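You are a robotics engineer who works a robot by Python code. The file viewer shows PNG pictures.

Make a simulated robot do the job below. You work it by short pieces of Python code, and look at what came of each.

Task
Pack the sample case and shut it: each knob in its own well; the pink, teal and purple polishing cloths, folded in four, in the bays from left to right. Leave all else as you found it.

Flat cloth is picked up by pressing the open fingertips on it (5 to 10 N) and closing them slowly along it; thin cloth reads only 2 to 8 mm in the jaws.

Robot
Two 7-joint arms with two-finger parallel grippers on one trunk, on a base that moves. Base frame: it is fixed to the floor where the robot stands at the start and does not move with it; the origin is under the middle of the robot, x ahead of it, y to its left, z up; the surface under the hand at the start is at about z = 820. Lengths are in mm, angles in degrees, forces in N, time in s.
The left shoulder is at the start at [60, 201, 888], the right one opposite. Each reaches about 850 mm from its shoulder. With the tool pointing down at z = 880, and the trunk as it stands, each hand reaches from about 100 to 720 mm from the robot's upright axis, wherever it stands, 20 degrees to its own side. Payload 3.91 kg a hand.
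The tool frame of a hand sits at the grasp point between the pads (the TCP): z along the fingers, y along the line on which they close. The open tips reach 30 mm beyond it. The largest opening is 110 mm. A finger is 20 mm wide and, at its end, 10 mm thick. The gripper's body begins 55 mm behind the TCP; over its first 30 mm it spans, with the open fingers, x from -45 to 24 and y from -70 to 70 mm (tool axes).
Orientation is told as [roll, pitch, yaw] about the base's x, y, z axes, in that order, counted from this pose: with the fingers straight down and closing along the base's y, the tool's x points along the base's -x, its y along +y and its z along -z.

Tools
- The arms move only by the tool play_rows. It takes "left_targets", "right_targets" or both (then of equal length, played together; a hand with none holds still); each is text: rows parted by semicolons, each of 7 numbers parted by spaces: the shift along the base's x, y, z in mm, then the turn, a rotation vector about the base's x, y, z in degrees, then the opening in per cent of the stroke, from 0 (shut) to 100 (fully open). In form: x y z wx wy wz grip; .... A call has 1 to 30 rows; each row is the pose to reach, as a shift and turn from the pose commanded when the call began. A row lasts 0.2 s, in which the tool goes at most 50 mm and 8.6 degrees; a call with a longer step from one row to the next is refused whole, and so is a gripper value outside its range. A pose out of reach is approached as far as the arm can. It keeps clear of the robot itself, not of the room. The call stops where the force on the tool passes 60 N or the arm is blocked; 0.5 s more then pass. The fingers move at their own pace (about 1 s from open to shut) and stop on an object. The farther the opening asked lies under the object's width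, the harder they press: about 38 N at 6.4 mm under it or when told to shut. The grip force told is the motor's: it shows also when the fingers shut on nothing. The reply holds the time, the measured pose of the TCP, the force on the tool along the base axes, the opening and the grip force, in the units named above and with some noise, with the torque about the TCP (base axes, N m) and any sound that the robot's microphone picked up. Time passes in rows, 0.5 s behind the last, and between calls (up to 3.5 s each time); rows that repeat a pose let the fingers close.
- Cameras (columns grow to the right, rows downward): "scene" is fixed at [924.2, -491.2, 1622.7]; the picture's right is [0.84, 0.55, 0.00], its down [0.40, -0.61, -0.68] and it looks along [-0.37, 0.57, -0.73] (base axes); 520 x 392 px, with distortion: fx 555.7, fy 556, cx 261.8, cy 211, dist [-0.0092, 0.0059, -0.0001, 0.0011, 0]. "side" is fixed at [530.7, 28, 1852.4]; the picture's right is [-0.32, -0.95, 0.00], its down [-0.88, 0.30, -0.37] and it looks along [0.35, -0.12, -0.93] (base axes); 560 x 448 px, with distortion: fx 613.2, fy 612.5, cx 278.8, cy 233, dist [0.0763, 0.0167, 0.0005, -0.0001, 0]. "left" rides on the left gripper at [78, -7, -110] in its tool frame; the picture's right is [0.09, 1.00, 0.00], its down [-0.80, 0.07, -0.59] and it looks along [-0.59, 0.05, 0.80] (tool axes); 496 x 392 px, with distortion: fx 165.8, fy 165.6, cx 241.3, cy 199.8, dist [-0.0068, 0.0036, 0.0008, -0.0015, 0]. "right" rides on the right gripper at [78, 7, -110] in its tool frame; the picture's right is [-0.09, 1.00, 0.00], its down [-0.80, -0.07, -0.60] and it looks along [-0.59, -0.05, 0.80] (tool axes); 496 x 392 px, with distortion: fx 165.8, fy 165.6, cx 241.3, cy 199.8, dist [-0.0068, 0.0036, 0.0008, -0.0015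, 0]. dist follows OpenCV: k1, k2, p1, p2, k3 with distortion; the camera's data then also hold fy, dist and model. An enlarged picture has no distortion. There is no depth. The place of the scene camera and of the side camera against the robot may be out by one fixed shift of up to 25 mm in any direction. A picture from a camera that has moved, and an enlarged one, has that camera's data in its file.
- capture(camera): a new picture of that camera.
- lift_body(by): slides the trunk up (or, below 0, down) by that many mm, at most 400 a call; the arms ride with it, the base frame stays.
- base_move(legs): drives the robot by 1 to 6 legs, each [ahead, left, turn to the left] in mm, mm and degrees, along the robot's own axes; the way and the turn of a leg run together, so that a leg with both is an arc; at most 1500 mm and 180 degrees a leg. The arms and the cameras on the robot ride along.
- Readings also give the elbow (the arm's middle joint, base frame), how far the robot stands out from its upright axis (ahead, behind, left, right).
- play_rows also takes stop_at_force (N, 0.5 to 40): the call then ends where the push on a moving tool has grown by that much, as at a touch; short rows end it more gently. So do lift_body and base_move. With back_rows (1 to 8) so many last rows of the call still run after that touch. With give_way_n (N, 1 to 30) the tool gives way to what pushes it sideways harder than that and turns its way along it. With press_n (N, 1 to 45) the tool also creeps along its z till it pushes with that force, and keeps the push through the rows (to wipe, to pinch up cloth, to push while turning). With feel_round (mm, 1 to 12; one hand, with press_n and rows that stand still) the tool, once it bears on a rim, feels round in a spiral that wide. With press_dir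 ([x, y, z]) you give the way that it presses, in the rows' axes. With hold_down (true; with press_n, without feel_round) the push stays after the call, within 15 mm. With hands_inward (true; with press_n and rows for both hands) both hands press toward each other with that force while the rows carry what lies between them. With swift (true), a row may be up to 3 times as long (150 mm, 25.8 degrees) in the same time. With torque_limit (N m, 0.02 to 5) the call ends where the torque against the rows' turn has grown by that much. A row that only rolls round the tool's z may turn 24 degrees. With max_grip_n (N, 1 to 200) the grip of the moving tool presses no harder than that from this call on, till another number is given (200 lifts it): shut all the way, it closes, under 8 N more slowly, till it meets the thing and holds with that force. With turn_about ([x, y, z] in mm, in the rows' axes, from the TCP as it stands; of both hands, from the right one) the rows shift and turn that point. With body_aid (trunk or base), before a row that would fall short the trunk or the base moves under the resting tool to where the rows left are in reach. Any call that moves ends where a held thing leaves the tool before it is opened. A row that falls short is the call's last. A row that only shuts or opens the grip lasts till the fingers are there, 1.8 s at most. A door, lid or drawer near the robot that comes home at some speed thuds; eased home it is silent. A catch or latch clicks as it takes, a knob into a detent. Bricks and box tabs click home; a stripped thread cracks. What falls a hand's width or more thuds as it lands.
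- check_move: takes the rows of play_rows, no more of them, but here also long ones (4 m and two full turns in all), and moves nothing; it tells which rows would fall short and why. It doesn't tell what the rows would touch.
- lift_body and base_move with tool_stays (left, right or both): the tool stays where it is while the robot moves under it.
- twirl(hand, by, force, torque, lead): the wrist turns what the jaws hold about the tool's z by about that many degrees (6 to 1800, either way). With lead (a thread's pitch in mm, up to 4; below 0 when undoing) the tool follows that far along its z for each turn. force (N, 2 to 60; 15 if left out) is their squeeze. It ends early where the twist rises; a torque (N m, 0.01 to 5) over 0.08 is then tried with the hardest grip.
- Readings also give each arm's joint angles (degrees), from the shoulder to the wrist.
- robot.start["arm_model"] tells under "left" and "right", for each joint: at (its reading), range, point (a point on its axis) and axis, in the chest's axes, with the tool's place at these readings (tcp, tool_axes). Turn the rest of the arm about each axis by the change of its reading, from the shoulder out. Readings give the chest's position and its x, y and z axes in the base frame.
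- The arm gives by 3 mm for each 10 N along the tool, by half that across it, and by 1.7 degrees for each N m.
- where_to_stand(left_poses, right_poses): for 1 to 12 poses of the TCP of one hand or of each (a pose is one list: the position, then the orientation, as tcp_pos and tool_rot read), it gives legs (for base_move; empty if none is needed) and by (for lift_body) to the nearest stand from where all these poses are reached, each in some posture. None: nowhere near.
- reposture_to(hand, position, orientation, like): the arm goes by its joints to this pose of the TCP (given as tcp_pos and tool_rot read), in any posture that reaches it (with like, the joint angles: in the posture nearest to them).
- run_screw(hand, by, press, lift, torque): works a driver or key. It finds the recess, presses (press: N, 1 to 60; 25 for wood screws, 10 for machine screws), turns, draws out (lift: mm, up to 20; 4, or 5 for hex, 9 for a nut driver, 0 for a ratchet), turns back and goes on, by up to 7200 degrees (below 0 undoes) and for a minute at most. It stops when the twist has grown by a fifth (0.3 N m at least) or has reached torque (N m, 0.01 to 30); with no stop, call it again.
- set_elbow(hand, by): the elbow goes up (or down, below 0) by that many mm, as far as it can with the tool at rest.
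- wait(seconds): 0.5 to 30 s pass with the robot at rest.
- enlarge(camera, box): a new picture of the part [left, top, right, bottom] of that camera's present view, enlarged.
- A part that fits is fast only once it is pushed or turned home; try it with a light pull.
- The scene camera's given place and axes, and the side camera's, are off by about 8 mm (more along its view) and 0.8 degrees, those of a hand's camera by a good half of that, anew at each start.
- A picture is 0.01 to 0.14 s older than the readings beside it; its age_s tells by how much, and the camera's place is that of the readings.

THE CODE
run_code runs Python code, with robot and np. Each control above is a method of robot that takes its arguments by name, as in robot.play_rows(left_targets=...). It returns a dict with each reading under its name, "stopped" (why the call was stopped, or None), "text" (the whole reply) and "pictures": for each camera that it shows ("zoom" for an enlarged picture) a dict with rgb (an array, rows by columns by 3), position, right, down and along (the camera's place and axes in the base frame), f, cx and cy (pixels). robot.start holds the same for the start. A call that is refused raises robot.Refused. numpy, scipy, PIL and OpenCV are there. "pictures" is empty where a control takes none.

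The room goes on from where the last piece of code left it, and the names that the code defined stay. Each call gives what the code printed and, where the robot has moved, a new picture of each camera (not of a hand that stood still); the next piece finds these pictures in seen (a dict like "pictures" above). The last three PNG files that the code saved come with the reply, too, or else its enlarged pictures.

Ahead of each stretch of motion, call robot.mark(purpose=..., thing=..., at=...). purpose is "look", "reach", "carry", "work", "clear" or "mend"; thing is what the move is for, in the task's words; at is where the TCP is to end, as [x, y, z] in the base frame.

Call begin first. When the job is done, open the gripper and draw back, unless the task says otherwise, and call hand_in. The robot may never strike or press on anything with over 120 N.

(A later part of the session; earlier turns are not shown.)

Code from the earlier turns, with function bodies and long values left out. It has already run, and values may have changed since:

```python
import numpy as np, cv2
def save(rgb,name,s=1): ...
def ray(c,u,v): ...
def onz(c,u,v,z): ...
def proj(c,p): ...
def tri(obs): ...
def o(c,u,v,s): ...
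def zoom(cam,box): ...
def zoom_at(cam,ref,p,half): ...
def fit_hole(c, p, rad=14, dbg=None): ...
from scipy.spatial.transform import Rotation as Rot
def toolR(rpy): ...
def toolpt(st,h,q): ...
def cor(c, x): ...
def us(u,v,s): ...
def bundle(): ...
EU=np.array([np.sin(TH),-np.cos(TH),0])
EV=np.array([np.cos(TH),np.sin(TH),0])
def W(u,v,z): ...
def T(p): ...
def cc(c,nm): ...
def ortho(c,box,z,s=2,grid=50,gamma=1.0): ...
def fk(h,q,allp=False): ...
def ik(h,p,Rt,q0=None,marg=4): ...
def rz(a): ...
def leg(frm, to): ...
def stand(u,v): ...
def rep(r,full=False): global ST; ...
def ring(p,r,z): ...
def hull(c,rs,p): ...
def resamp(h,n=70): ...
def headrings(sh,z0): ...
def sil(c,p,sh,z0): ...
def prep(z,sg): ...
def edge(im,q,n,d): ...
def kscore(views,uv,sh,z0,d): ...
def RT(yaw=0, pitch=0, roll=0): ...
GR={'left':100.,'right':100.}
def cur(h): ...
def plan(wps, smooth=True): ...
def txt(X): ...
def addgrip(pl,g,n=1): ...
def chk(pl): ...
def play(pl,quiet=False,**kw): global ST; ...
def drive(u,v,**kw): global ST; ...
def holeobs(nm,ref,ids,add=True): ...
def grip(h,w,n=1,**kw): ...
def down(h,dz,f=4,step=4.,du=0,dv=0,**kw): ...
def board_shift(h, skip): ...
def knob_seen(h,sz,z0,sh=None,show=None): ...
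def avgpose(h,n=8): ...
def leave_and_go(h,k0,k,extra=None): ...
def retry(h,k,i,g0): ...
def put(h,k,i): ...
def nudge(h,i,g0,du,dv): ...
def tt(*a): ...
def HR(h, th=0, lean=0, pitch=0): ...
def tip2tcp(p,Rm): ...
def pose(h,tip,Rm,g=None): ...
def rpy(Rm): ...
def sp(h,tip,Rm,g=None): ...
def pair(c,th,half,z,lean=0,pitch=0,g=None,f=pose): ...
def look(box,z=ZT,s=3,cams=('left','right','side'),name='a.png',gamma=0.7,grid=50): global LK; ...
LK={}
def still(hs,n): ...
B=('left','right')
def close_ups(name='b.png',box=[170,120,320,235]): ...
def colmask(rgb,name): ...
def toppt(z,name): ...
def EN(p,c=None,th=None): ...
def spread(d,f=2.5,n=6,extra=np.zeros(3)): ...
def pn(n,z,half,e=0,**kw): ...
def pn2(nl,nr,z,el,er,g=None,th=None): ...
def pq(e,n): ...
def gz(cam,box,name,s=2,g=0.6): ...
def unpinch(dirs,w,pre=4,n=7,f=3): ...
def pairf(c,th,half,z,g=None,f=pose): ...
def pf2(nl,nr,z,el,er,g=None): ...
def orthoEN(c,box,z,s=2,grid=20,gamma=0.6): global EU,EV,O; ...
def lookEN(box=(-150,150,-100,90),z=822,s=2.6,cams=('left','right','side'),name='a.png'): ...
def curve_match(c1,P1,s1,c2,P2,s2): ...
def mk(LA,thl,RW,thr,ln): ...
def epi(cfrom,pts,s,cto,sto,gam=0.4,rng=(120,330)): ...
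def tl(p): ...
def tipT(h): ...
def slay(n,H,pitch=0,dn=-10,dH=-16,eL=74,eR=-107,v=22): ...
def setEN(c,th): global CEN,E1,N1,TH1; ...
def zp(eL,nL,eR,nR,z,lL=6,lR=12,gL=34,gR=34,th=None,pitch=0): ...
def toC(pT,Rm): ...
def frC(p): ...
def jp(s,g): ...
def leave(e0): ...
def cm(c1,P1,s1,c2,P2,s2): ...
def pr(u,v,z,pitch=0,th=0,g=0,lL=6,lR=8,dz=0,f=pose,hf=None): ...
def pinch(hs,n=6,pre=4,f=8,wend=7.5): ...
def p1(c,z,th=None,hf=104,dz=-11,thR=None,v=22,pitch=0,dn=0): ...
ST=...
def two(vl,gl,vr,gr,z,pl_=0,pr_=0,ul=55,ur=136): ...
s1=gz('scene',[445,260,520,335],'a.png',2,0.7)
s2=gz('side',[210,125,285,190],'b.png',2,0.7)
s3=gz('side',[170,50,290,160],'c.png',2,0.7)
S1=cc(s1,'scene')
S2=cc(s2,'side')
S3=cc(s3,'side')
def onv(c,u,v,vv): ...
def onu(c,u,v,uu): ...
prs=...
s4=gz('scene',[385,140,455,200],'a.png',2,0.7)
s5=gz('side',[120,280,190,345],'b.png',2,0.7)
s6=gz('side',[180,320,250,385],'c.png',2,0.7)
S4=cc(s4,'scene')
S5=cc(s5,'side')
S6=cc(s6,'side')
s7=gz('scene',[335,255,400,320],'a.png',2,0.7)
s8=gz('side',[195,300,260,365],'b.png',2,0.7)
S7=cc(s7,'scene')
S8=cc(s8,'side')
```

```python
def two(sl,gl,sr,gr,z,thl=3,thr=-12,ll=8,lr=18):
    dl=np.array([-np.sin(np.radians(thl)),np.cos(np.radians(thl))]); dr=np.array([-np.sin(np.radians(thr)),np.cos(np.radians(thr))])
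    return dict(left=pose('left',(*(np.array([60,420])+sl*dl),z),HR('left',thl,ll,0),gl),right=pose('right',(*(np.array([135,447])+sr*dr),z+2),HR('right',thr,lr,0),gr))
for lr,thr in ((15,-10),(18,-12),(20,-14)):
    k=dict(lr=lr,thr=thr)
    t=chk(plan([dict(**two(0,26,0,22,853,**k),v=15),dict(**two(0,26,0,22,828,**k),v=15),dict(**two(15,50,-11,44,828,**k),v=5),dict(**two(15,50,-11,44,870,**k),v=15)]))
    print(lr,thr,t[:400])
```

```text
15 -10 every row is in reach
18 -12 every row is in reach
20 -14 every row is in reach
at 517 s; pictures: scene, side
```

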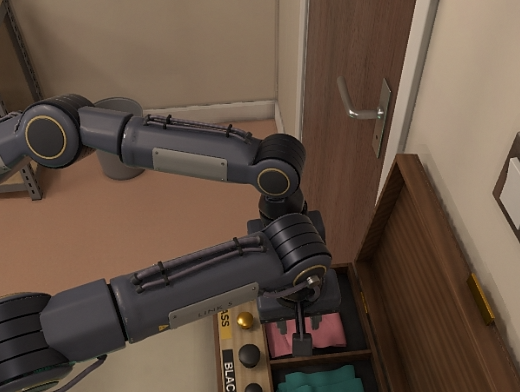

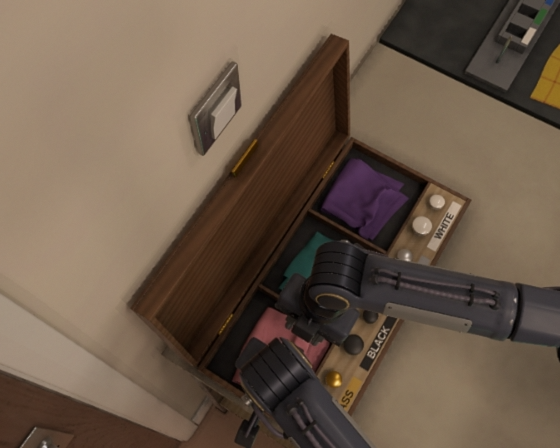

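```python
K2=dict(lr=16,thr=-11)
robot.mark(purpose='work',thing='pink polishing cloth',at=[float(x) for x in W(143,445,860)])
pl=plan([dict(**two(0,26,0,22,868,**K2),v=12,w=4),dict(**two(0,26,0,22,850,**K2),v=10)])
play(pl)
print(tipT('left'),tipT('right'))
zl=gz('left',[170,105,320,225],'a.png',2,0.7)
zr=gz('right',[165,105,315,225],'b.png',2,0.7)
```

```text
t=520.3 stop=None
 left T=[ 57.4 420.  881.7] rot=[0.1, -8.2, -46.7] F=[-0.2, 0.4, -0.2] w=26.1 g=0.0
 right T=[143.1 444.1 879.9] rot=[-0.2, -15.7, 119.1] F=[0.1, 0.4, 0.2] w=22.2 g=0.1
  >> left joints allow a turn about the tool's z of: [100.0, -250.0] | right joints allow a turn about the tool's z of: [240.0, -110.0]
[ 61.70880983 420.2562433  852.0067583 ] [135.15761742 445.72164422 851.01942356]
at 520 s; pictures: scene, right, left, side, a.png, b.png
```

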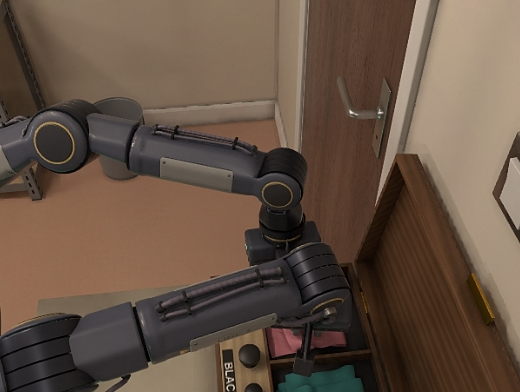

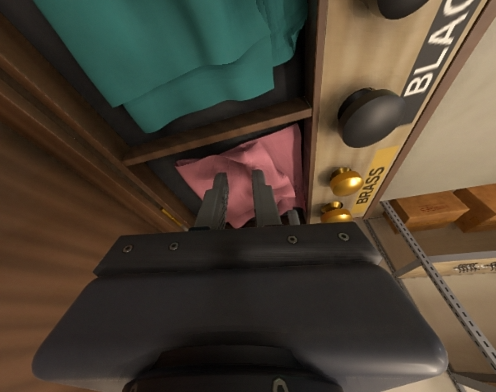

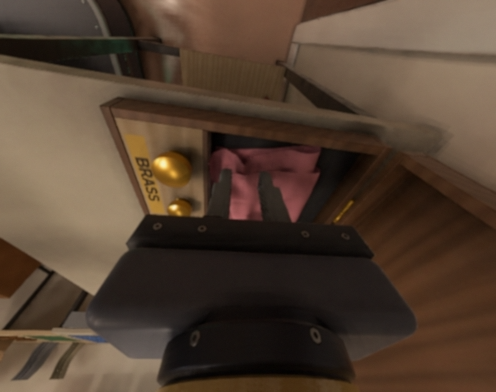

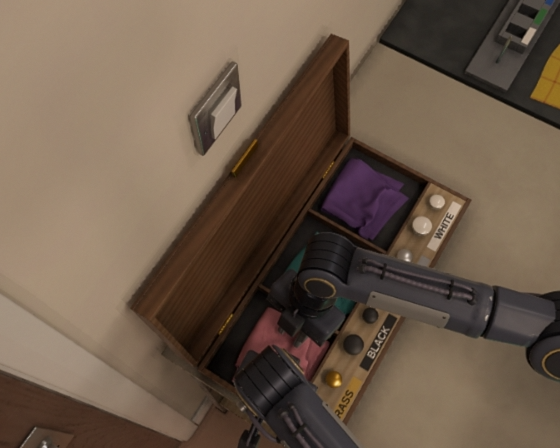

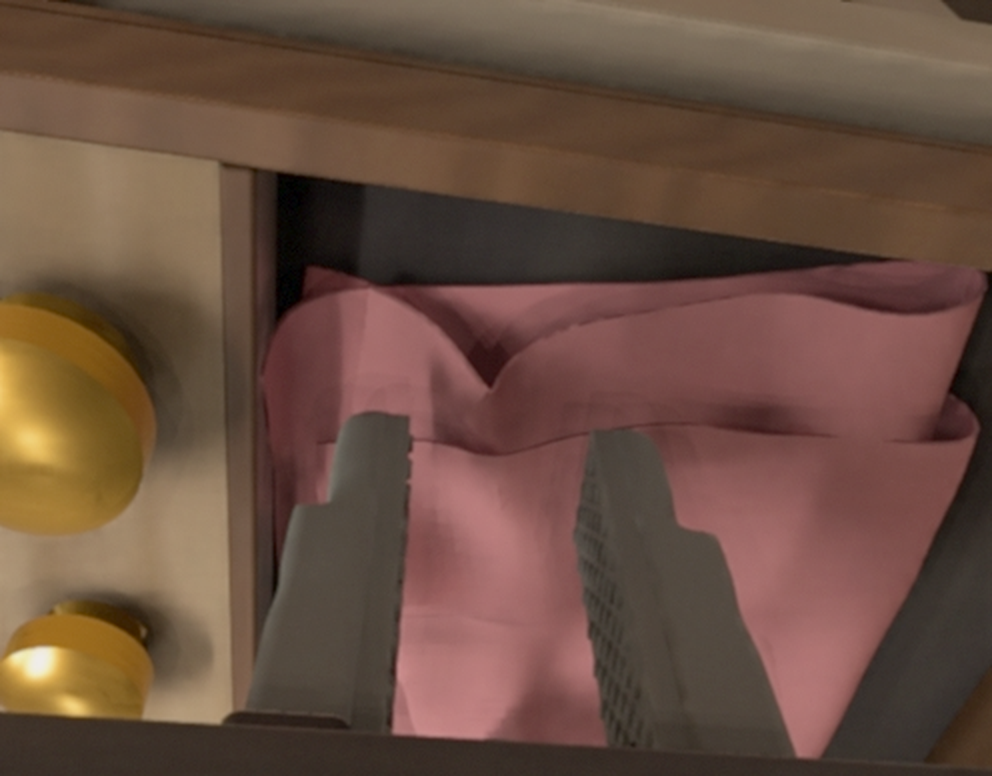

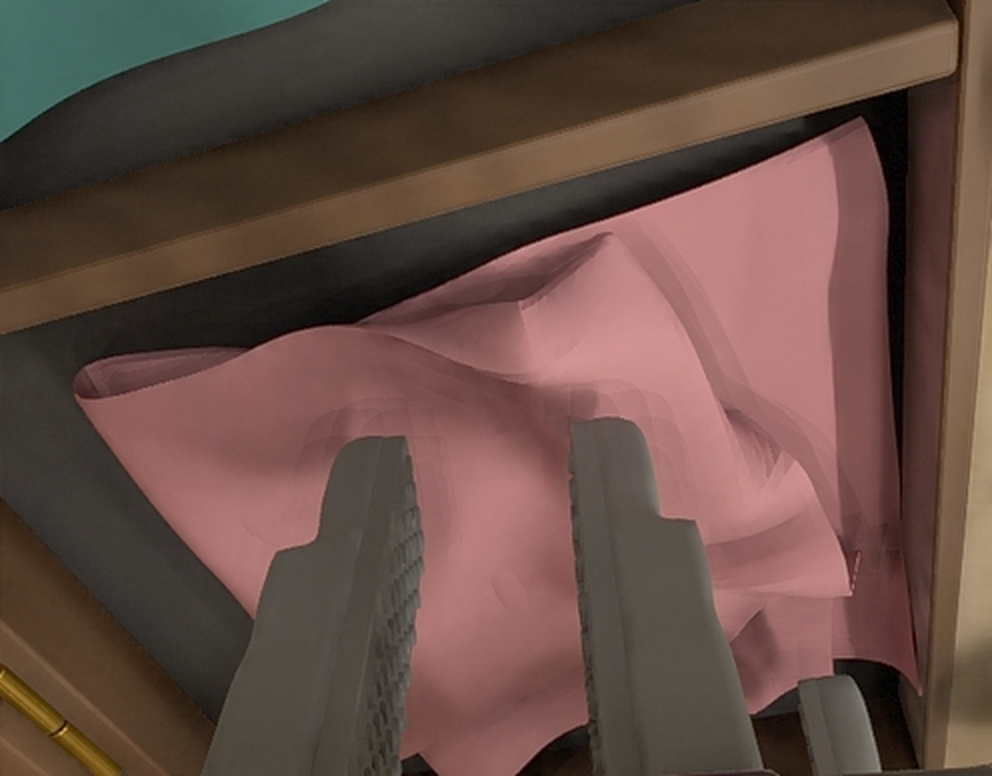

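```python
def spread(spec,pre=8,n=7,f=4):
    pl={}
    for h,(d,s,w) in spec.items():
        d3=EU*d[0]+EV*d[1]; g0=GR[h]
        rows=[[0,0,-min(10,5*(i+1)),0,0,0,g0] for i in range(pre)]
        for i in range(n):
            a=(i+1)/n; x=d3*s*a; rows.append([x[0],x[1],-10,0,0,0,g0+(w/1.1-g0)*a])
        rows.append(rows[-1]); pl[h]=np.array(rows,float)
    return play(pl,press_n=f,press_dir=[0,0,-1])
dl=(-np.sin(np.radians(3)),np.cos(np.radians(3))); dr=(np.sin(np.radians(11)),np.cos(np.radians(11)))
spread({'left':(dl,14,50),'right':(dr,-11,44)},pre=7,f=4)
print(tipT('left'),tipT('right'))
robot.mark(purpose='clear',thing='pink polishing cloth',at=[float(x) for x in W(143,430,905)])
pl={h:np.array([[*(EV*-v)[:2],z,0,0,0,GR[h]] for v,z in ((0,10),(2,26),(5,40),(6,45))]) for h in B}
play(pl)
zl=gz('left',[170,95,320,215],'b.png',2,0.7)
zr=gz('right',[165,105,315,225],'c.png',2,0.7)
look((0,200,335,565),830,2.6)
```

```text
t=523.4 stop=None
 left T=[ 54.6 432.8 861. ] rot=[-0.1, -8.2, -47.3] F=[-1.0, -0.3, 2.7] w=50.1 g=0.1
 right T=[140.5 433.8 863.1] rot=[-0.1, -15.8, 119.0] F=[1.1, 0.1, 3.0] w=43.2 g=0.1
  >> left joints allow a turn about the tool's z of: [100.0, -250.0] | right joints allow a turn about the tool's z of: [240.0, -110.0]
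[ 58.87660417 432.91681797 831.3067583 ] [132.46666959 435.37960007 834.23350416]
t=525.2 stop=None
 left T=[ 55.1 428.2 904.3] rot=[-0.1, -8.2, -47.3] F=[0.1, 0.7, 0.2] w=50.1 g=0.0
 right T=[140.2 426.6 905.2] rot=[0.0, -15.8, 119.1] F=[0.3, 0.4, 0.7] w=43.6 g=0.1
  >> left joints allow a turn about the tool's z of: [100.0, -250.0] | right joints allow a turn about the tool's z of: [240.0, -110.0]
at 525 s; pictures: scene, right, left, side, b.png, c.png, a.png
```

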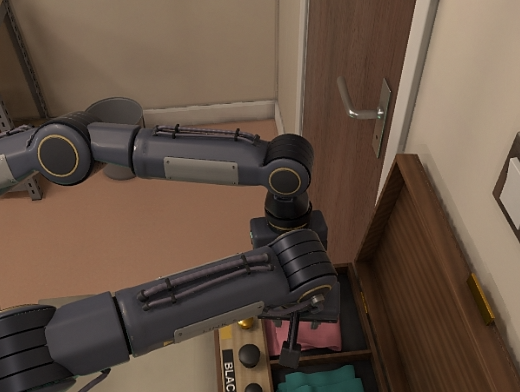

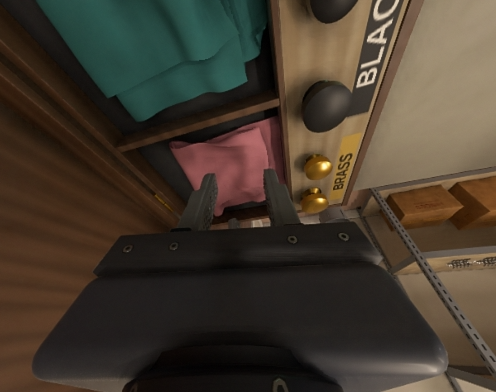

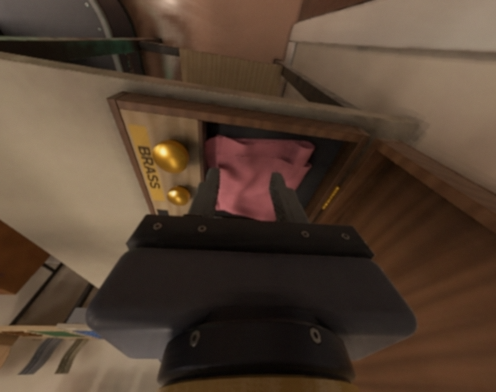

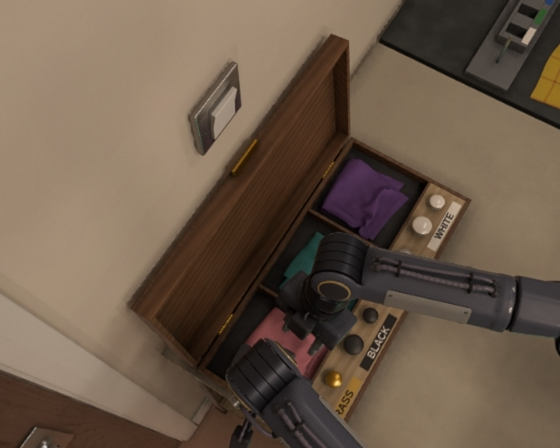

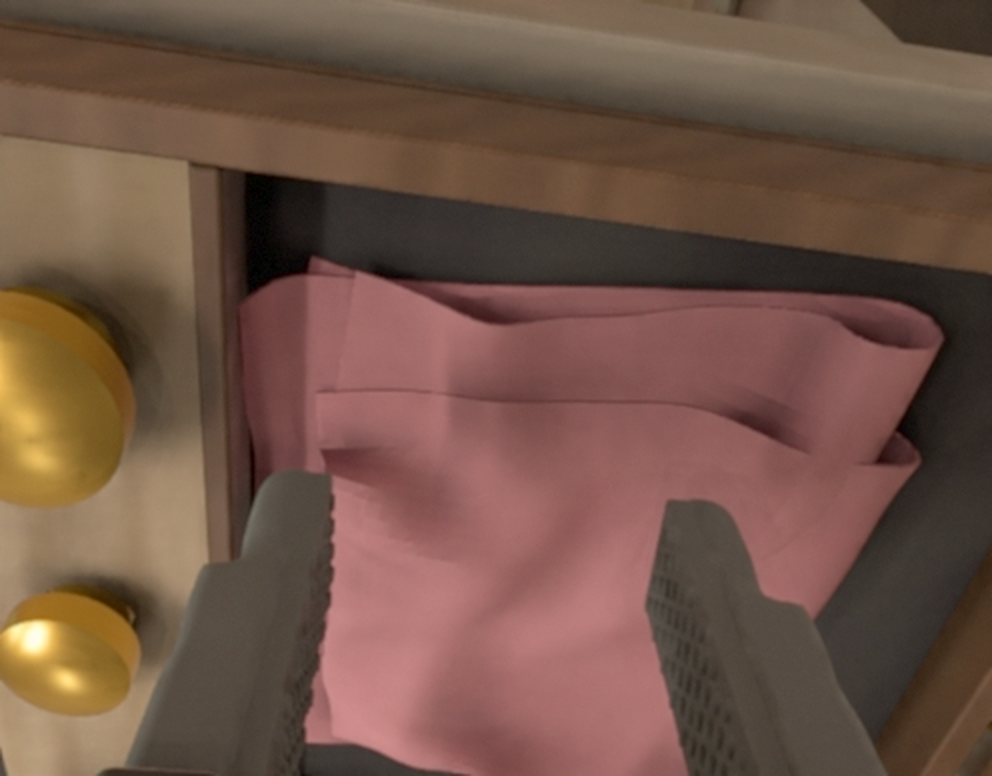

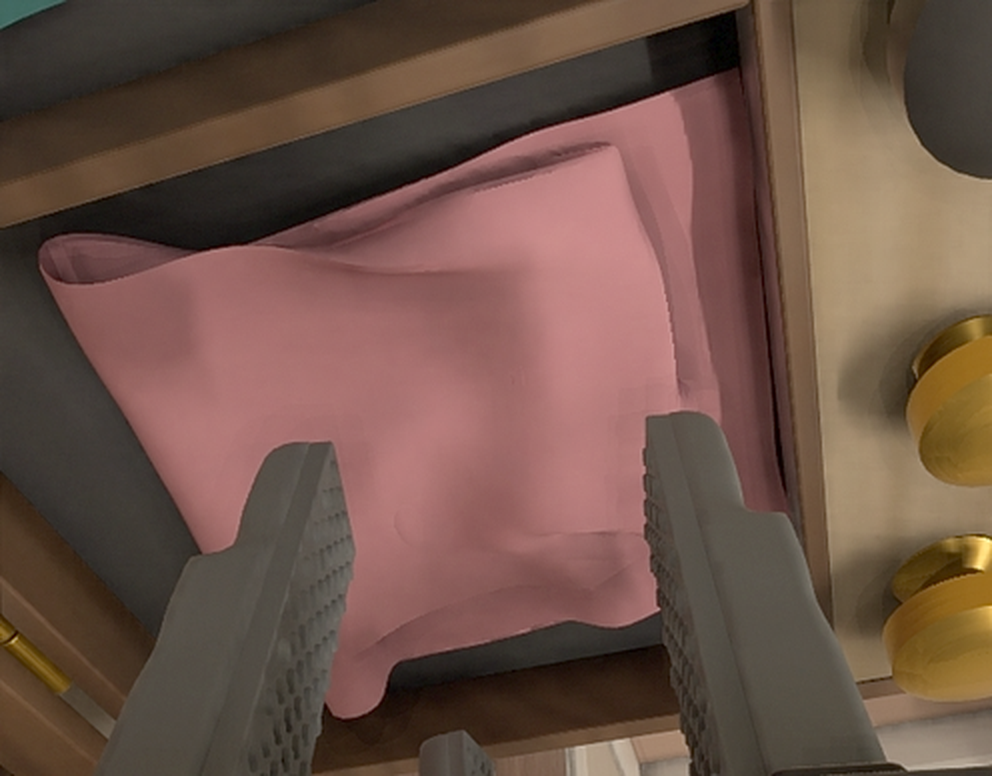

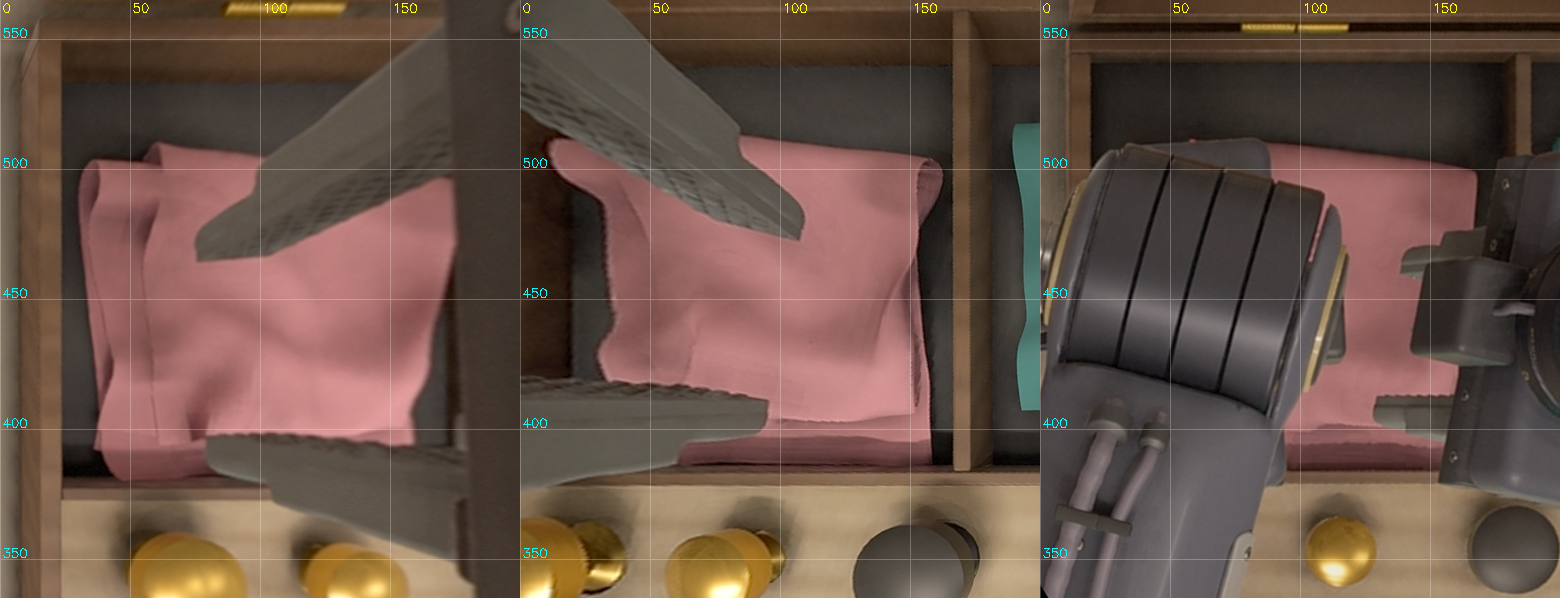

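```python
HG=np.array([551.,848.5]); TH0=97.6; RF=253.7; NT=20.4; UT=263.5
def lid2T(r,n,th):
    a=np.radians(th); er=np.array([-np.cos(a),np.sin(a)]); en=np.array([np.sin(a),np.cos(a)])
    return HG+r*er+n*en
def hook(th,p,gr=0.,gn=1.):
    al=np.radians(p-(90-th)); s,c=np.sin(al),np.cos(al)
    tr=RF+gr+10*abs(s)
    if al>=0:
        top=tr+10*s; tn=NT-gn-10*c
        if top>268.8: tn+=(top-268.8)/np.tan(al)
    else:
        top=tr+10*s; tn=NT-gn-10*c+(268.8-top)*np.tan(al)
    return lid2T(tr,tn,th)
CH=np.array(ST['chest position']); CA=np.array(ST['chest axes'])
def track(h,poses,du=0,dv=0,dz=0,q0=None):
    q=np.array(ST[h+'_joint angles'] if q0 is None else q0,float); out=[]
    c=CH+EU*du+EV*dv+[0,0,dz]
    for tip,Rm in poses:
        p=W(*tip2tcp(tip,Rm)); q,e=ik(h,CA@(p-c),CA@Rm,q)
        el=fk(h,q,True)[2]; out.append((q.round(),round(e,1),T(CA.T@el[3]+c).round()))
    return out
def arc(p0,p1,yaw=0,roll=0,ths=(97.6,90,80,70,60,50,40,30,20,10,0),gr=0):
    P=[]
    for th in ths:
        p=np.interp(th,[0,TH0],[p1,p0]); P.append(((UT,*hook(th,p,gr)),RT(yaw,p,roll)))
    return P
for tip,Rm in arc(55,60): print(np.round(tip,1))
for dz in (0,140):
  print('dz',dz)
  for r_ in track('right',arc(55,60),dz=dz): print(r_)
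```

```text
[ 263.5  601.8 1106.6]
[ 263.5  565.7 1110.4]
[ 263.5  518.  1107.6]
[ 263.5  472.9 1096.4]
[ 263.5  431.  1077.4]
[ 263.5  393.6 1051.5]
[ 263.5  361.7 1019.7]
[263.5 335.6 983.3]
[263.5 313.1 942.2]
[263.5 298.5 897.5]
[263.5 292.3 850.5]
dz 0
(array([-13.,  65.,  -9.,  12., -19.,  50.,   8.]), 4.7, array([ 296.,  106., 1155.]))
(array([-17.,  53., -12.,  36., -21.,  40.,  13.]), 0.0, array([ 309.,   65., 1217.]))
(array([-22.,  42., -17.,  57., -25.,  31.,  20.]), 0.0, array([ 317.,   17., 1263.]))
(array([-29.,  35., -24.,  72., -29.,  24.,  26.]), 0.0, array([ 318.,  -23., 1291.]))
(array([-38.,  31., -33.,  85., -33.,  16.,  33.]), 0.0, array([ 311.,  -57., 1308.]))
(array([-49.,  31., -47.,  97., -34.,   8.,  39.]), 0.0, array([ 289.,  -82., 1318.]))
(array([-59.,  34., -59., 107., -31.,  -2.,  41.]), 0.0, array([ 255.,  -97., 1318.]))
(array([-63.,  40., -66., 115., -26., -13.,  40.]), 0.0, array([ 219.,  -97., 1310.]))
(array([-64.,  47., -67., 122., -20., -23.,  40.]), 0.0, array([ 184.,  -85., 1293.]))
(array([-61.,  55., -65., 126., -14., -34.,  40.]), 0.0, array([ 151.,  -58., 1264.]))
(array([-56.,  64., -61., 127.,  -8., -44.,  40.]), 0.0, array([ 124.,  -24., 1223.]))
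dz 140
(array([-16.,  66., -27.,  38.,  -1.,  25.,   7.]), 0.0, array([ 279.,  103., 1298.]))
(array([-21.,  59., -30.,  54.,  -2.,  17.,   8.]), 0.0, array([ 276.,   76., 1340.]))
(array([-27.,  52., -34.,  71.,  -2.,   8.,   9.]), 0.0, array([ 270.,   43., 1377.]))
(array([-32.,  48., -38.,  84.,  -1.,   0.,  10.]), 0.0, array([ 263.,   17., 1399.]))
(array([-37.,  46., -41.,  96.,  -0.,  -8.,  10.]), 0.0, array([ 2.560e+02, -1.000e+00,  1.411e+03]))
(array([-40.,  46., -42., 105.,   1., -17.,   9.]), 0.0, array([ 249.,   -8., 1414.]))
(array([-40.,  48., -42., 113.,   3., -26.,  10.]), 0.0, array([ 240.,   -2., 1408.]))
(array([-38.,  52., -40., 118.,   4., -36.,  11.]), 0.0, array([ 228.,   15., 1392.]))
(array([-36.,  59., -38., 121.,   5., -46.,  13.]), 0.0, array([ 213.,   40., 1363.]))
(array([-33.,  67., -35., 121.,   7., -55.,  15.]), 0.0, array([ 199.,   68., 1321.]))
(array([-29.,  76., -33., 118.,   9., -62.,  16.]), 0.0, array([ 189.,   92., 1271.]))
at 525 s; pictures: none, as the robot has not moved
```

```python
def RL(p,rho):  # jaws across u, camera on the under side; rho>0: fingers turned to the left about the tool's x
    Rm=RT(0,p,0); ax=Rm[:,0]
    R2=Rot.from_rotvec(ax*np.radians(rho)).as_matrix()@Rm
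    if (R2[:,2]@EU)*rho>0: R2=Rot.from_rotvec(-ax*np.radians(rho)).as_matrix()@Rm
    return R2
ths=(97.6,90,80,70,60,50,40,30,20,10,0)
def arc2(ps,rs):
    return [((UT,*hook(th,np.interp(th,ps[0],ps[1]))),RL(np.interp(th,ps[0],ps[1]),np.interp(th,rs[0],rs[1]))) for th in ths]
for dz in (0,60,140):
  for ps,rs in [(([0,70,97.6],[45,40,58]),([0,97.6],[0,0])),(([0,70,97.6],[48,42,58]),([0,60,97.6],[30,25,10])),(([0,97.6],[52,56]),([0,97.6],[25,25]))]:
    o_=track('right',arc2(ps,rs),dz=dz)
    print(dz,ps[1],rs[1],'err',max(x[1] for x in o_),'j4',o_[0][0][3],'\n  j5',[int(x[0][4]) for x in o_],'\n  j6',[int(x[0][5]) for x in o_],'\n  j7',[int(x[0][6]) for x in o_],'\n  j3',[int(x[0][2]) for x in o_], o_[-1][2])
```

```text
0 [45, 40, 58] [0, 0] err 0.0 j4 18.0 
  j5 [-18, -18, -19, -19, -23, -27, -32, -38, -39, -34, -27] 
  j6 [45, 45, 49, 52, 44, 36, 28, 18, 6, -7, -19] 
  j7 [9, 11, 12, 14, 19, 24, 32, 40, 46, 46, 46] 
  j3 [-11, -13, -13, -14, -17, -20, -25, -34, -46, -54, -56] [ 190.  -34. 1271.]
0 [48, 42, 58] [30, 25, 10] err 0.0 j4 17.0 
  j5 [-10, -8, -6, -2, 3, 6, 11, 15, 16, 12, 6] 
  j6 [45, 44, 46, 49, 41, 33, 25, 17, 8, 0, -6] 
  j7 [-5, -5, -7, -8, -14, -19, -25, -34, -41, -45, -49] 
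  j3 [-1, 0, 3, 5, 10, 13, 17, 26, 37, 44, 46] [ 557.  -37. 1171.]
0 [52, 56] [25, 25] err 12.9 j4 12.0 
  j5 [2, 2, 3, 5, 7, 10, 12, 12, 9, 4, 0] 
  j6 [52, 47, 37, 30, 24, 17, 11, 4, -3, -10, -17] 
  j7 [-22, -21, -21, -22, -25, -28, -33, -36, -37, -39, -41] 
  j3 [11, 12, 13, 14, 17, 21, 27, 36, 42, 43, 41] [ 543.  -29. 1184.]
60 [45, 40, 58] [0, 0] err 0.0 j4 33.0 
  j5 [-8, -9, -10, -10, -13, -16, -17, -17, -14, -12, -9] 
  j6 [31, 33, 37, 41, 32, 24, 15, 5, -6, -17, -27] 
  j7 [9, 10, 10, 11, 14, 18, 22, 24, 25, 26, 27] 
  j3 [-22, -23, -24, -25, -28, -33, -39, -45, -47, -47, -45] [ 199.   17. 1298.]
60 [48, 42, 58] [30, 25, 10] err 0.0 j4 33.0 
  j5 [-2, 0, 2, 5, 10, 13, 16, 16, 12, 7, 0] 
  j6 [31, 33, 36, 39, 32, 24, 16, 8, 0, -7, -11] 
  j7 [-7, -10, -12, -14, -22, -28, -35, -41, -45, -49, -52] 
  j3 [-8, -5, -2, 1, 7, 12, 20, 31, 39, 43, 43] [ 575.  -15. 1172.]
60 [52, 56] [25, 25] err 0.0 j4 16.0 
  j5 [2, 3, 4, 6, 7, 8, 7, 4, 0, -4, -9] 
  j6 [48, 37, 28, 21, 15, 9, 2, -5, -12, -18, -23] 
  j7 [-25, -25, -26, -27, -30, -32, -34, -35, -37, -39, -41] 
  j3 [14, 15, 16, 18, 22, 28, 34, 38, 40, 39, 37] [ 556.   -0. 1191.]
140 [45, 40, 58] [0, 0] err 0.0 j4 42.0 
  j5 [6, 5, 4, 3, 3, 2, 3, 3, 3, 4, 4] 
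  j6 [19, 21, 25, 28, 20, 11, 1, -9, -19, -29, -37] 
  j7 [4, 3, 3, 4, 4, 5, 6, 6, 8, 9, 11] 
  j3 [-32, -32, -34, -35, -37, -39, -39, -38, -36, -33, -31] [ 228.   80. 1319.]
140 [48, 42, 58] [30, 25, 10] err 0.0 j4 42.0 
  j5 [7, 8, 9, 11, 15, 16, 15, 11, 5, -2, -9] 
  j6 [20, 22, 25, 28, 22, 14, 6, -2, -9, -13, -15] 
  j7 [-15, -17, -20, -23, -32, -38, -43, -46, -49, -52, -55] 
  j3 [-11, -7, -4, 0, 9, 17, 27, 35, 39, 41, 41] [ 5.88e+02 -1.00e+00  1.17e+03]
140 [52, 56] [25, 25] err 0.0 j4 30.0 
  j5 [8, 9, 10, 10, 10, 8, 5, 1, -4, -9, -14] 
  j6 [35, 26, 18, 12, 5, -1, -8, -14, -20, -24, -26] 
  j7 [-33, -34, -36, -38, -40, -41, -42, -43, -45, -47, -48] 
  j3 [14, 16, 18, 23, 28, 33, 37, 39, 39, 38, 36] [ 574.   15. 1181.]
at 525 s; pictures: none, as the robot has not moved
```

```python
z1=gz('side',[310,145,430,250],'a.png',2,0.55)
z2=gz('right',[20,0,300,150],'b.png',2,0.6)
look((170,540,300,565),832,3,cams=('side',),name='c.png',gamma=0.55)
```

```text
at 525 s; pictures: a.png, b.png, c.png
```

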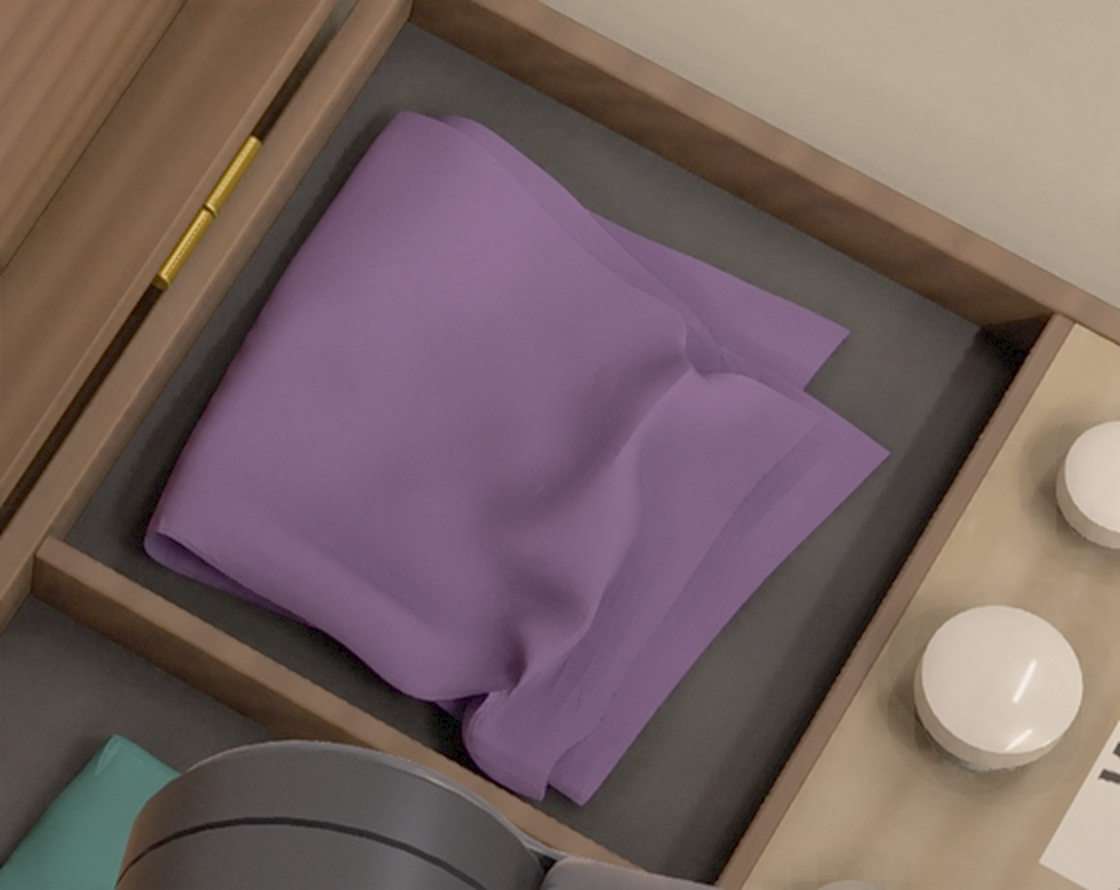

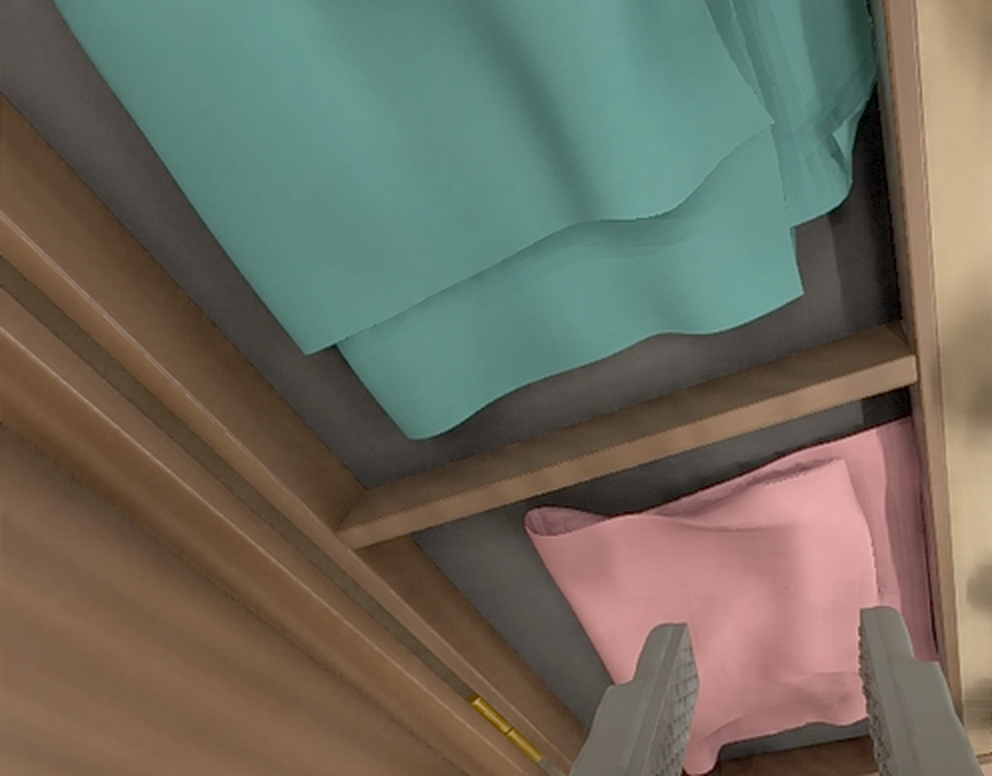

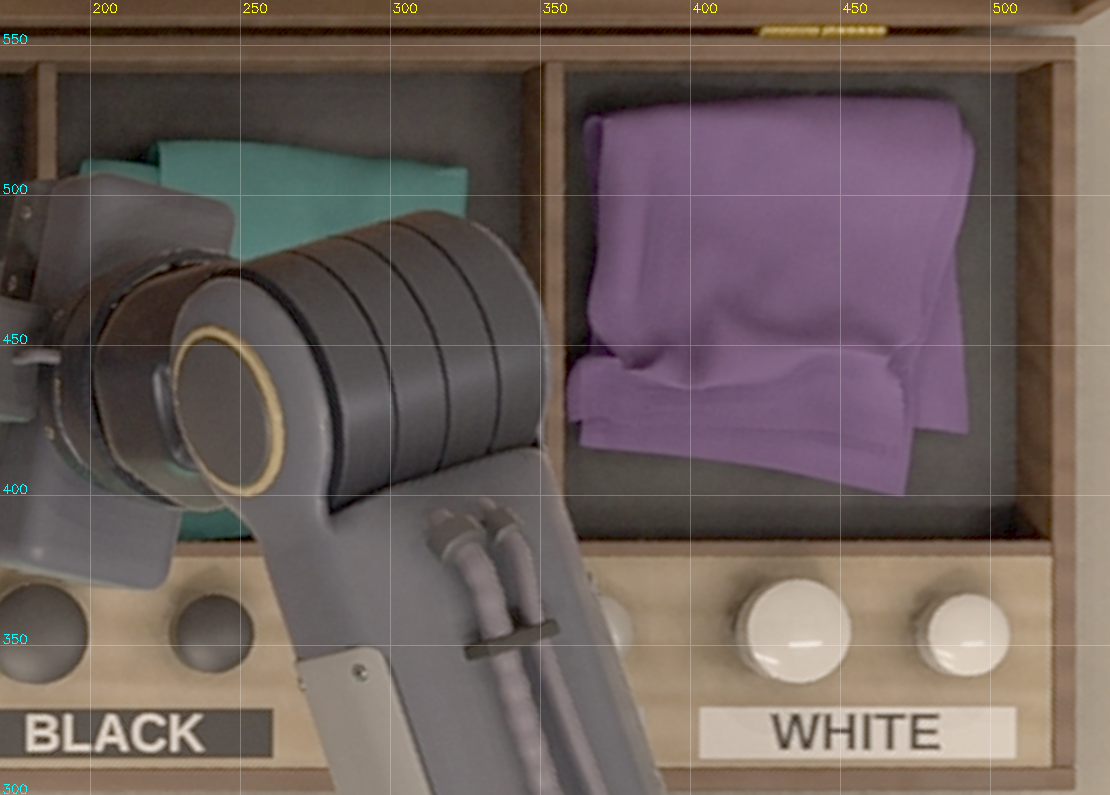

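```python
robot.mark(purpose='clear',thing='pink polishing cloth',at=[float(x) for x in W(275,425,1005)])
pl=plan([dict(left=pose('left',(50,395,935),HR('left',0,8,2),50),right=pose('right',(175,425,925),HR('right',-10,11,3),44),v=35),
         dict(left=pose('left',(20,170,965),HR('left',0,8,0),50),right=pose('right',(285,425,965),HR('right',-10,0,8),30),v=42)])
print(chk(pl))
```

```text
every row is in reach
at 525 s; pictures: scene, side
```

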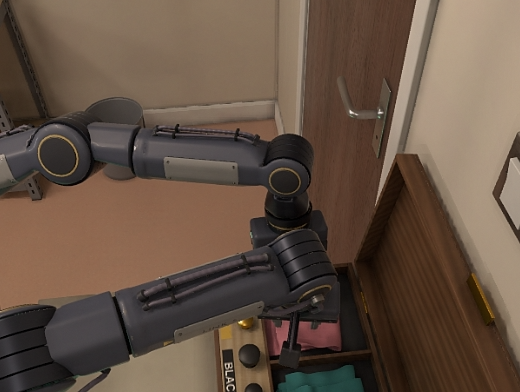

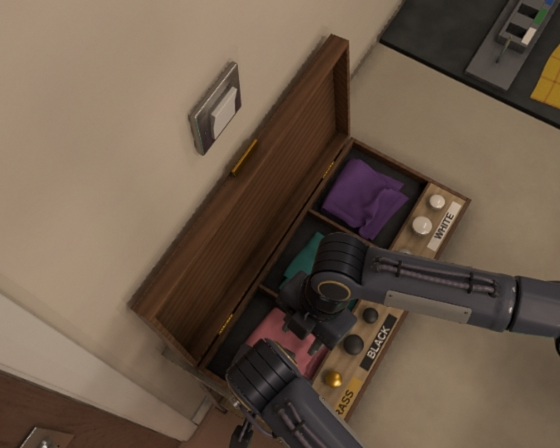

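```python
robot.mark(purpose='reach',thing='lid of the sample case',at=[float(x) for x in W(263,425,1000)])
pl=plan([dict(left=pose('left',(52,405,925),HR('left',0,8,2),50),right=pose('right',(165,422,915),HR('right',-22,12,3),40),v=35),
         dict(left=pose('left',(20,170,965),HR('left',0,8,0),50),right=pose('right',(263,425,965),RT(25,16,0),0),v=42)])
t=chk(pl); print(t)
if t.startswith('every'):
    play(pl)
    ims=look((340,520,375,555),830,3,cams=('right','side'),gamma=0.55)
```

```text
every row is in reach
t=528.3 stop=None
 left T=[ 15.1 168.6 993.2] rot=[0.5, -7.8, -49.9] F=[0.0, 0.7, -0.1] w=50.1 g=0.1
 right T=[263.3 416.3 993.4] rot=[-7.0, -14.4, 65.5] F=[-0.2, 0.6, 0.2] w=0.2 g=29.1
  >> left joints allow a turn about the tool's z of: [120.0, -300.0] | right joints allow a turn about the tool's z of: [200.0, -170.0]
at 528 s; pictures: scene, right, left, side, a.png
```

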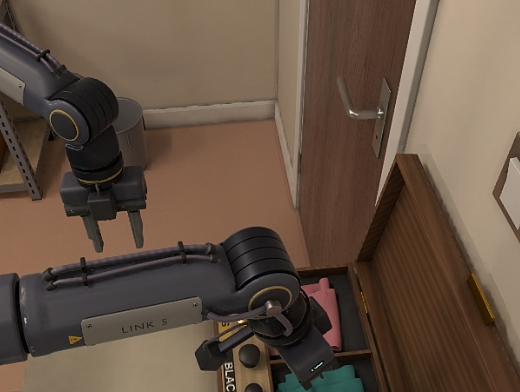

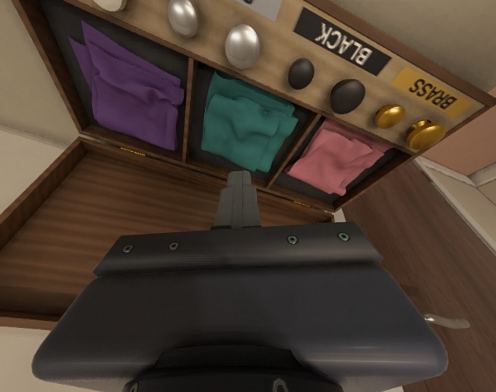

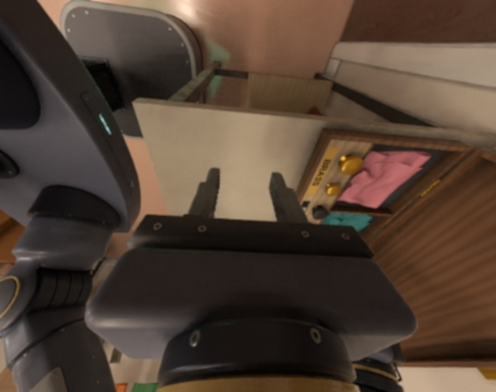

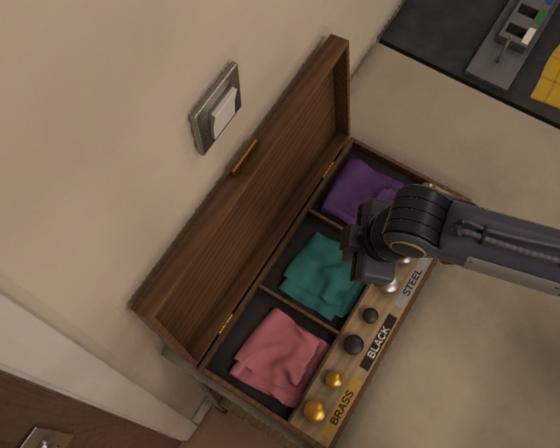

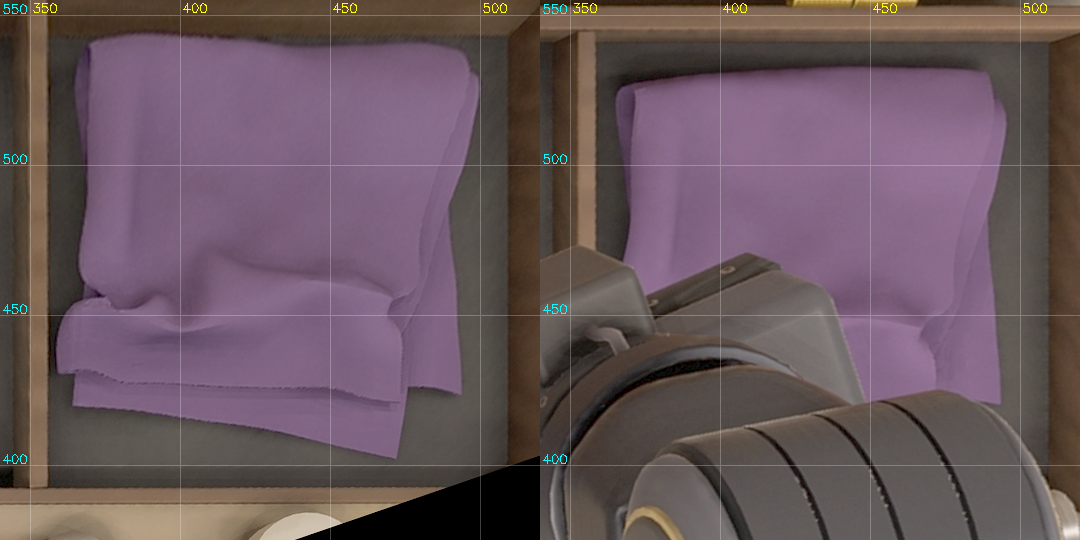

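```python
zp_=gz('right',[55,10,200,160],'b.png',2,0.55)
ims=look((180,350,375,555),830,3,cams=('right','side'),name='a.png',gamma=0.55)
ims=look((10,185,375,555),830,3,cams=('right','side','left'),name='c.png',gamma=0.7)
```

```text
at 528 s; pictures: b.png, a.png, c.png
```

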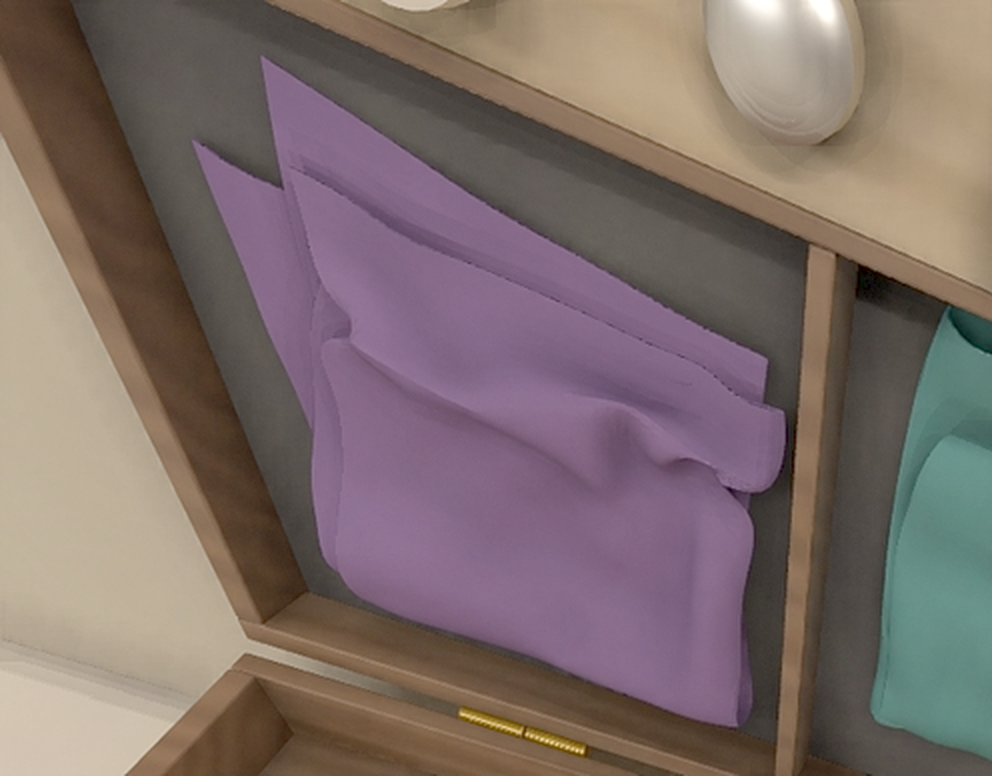

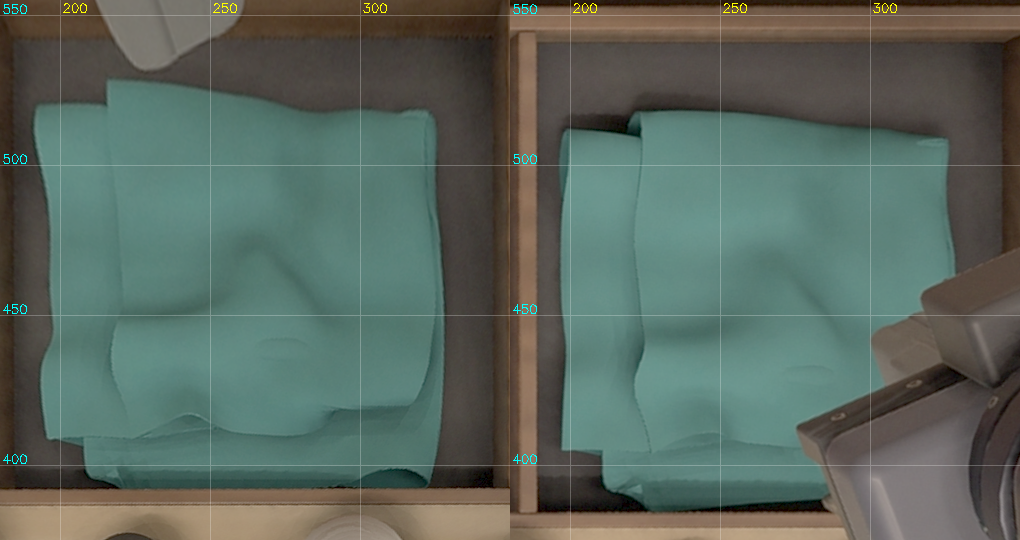

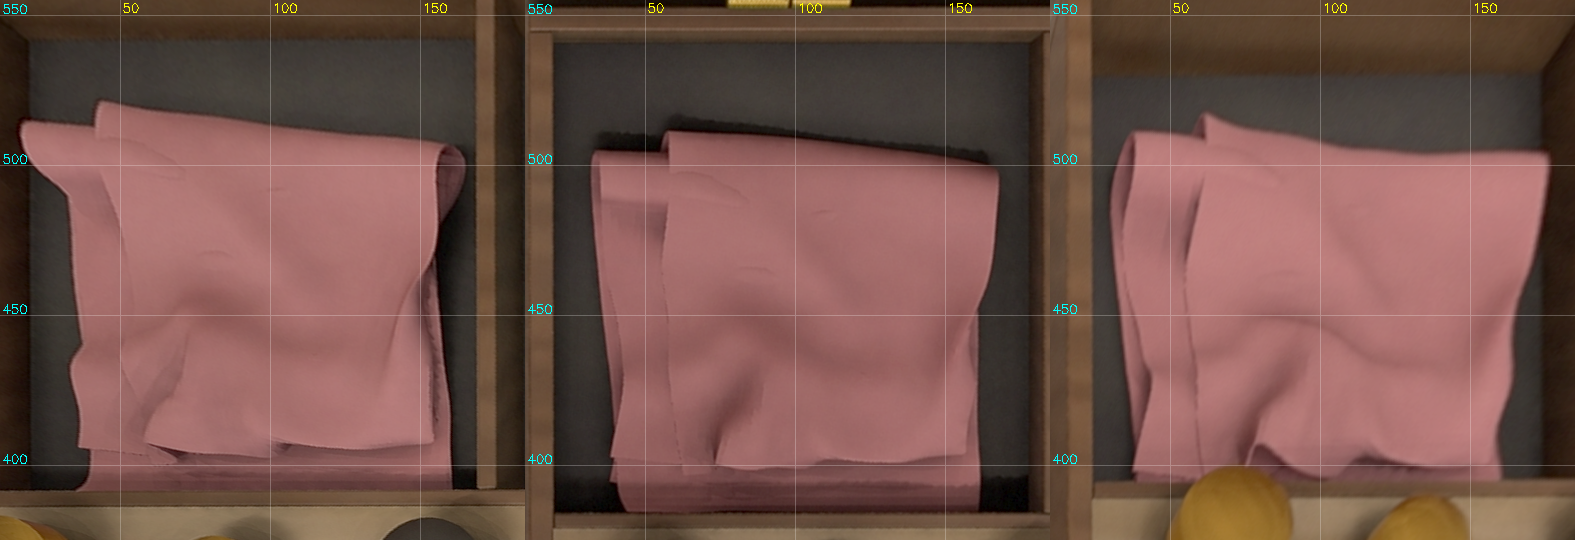

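```python
Z1=cc(z1,'side'); ZP=cc(zp_,'right')
for k,(p,q) in {'corner A':((890,453),(261,56)),'corner B':((850,331),(191,141)),'bottom left':((584,805),(768,358)),'top left':((543,800),(784,410)),'ridge right':((690,372),(350,332)),'ridge left':((512,690),(668,463)),'back right':((405,112),(350,592))}.items():
    print(k,tt(o(Z1,*p,2),o(ZP,*q,2)))
def fromortho(c,u,v,z=830): return (c,*proj(c,[W(u,v,z)])[0])
print('pink back left',tt(fromortho(LK['right'],18,515),fromortho(LK['side'],34,504),fromortho(LK['left'],38,511)))
print('pink back left2',tt(fromortho(LK['right'],43,521),fromortho(LK['side'],58,511),fromortho(LK['left'],62,517)))
print('pink back right',tt(fromortho(LK['right'],157,507),fromortho(LK['side'],167,498),fromortho(LK['left'],176,504)))
```

```text
corner A (array([466.8, 399.3, 837.8]), [0.8, 0.8])
corner B (array([488.1, 420.3, 838. ]), [0.8, 0.8])
bottom left (array([360.7, 415.7, 839.5]), [0.3, 0.3])
top left (array([354.5, 423.1, 845.7]), [0.2, 0.2])
ridge right (array([456.9, 443.7, 847.6]), [0.1, 0.1])
ridge left (array([373.7, 439.9, 856.3]), [5.1, 5.1])
back right (array([484. , 527.5, 841.6]), [1.2, 1.2])
pink back left (array([ 33.3, 502.3, 840.8]), [3.4, 0.3, 3.6])
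pink back left2 (array([ 56.7, 508.8, 840.4]), [3.2, 0.6, 3.6])
pink back right (array([165.2, 495.2, 841.2]), [3.0, 1.4, 4.2])
at 528 s; pictures: none, as the robot has not moved
```

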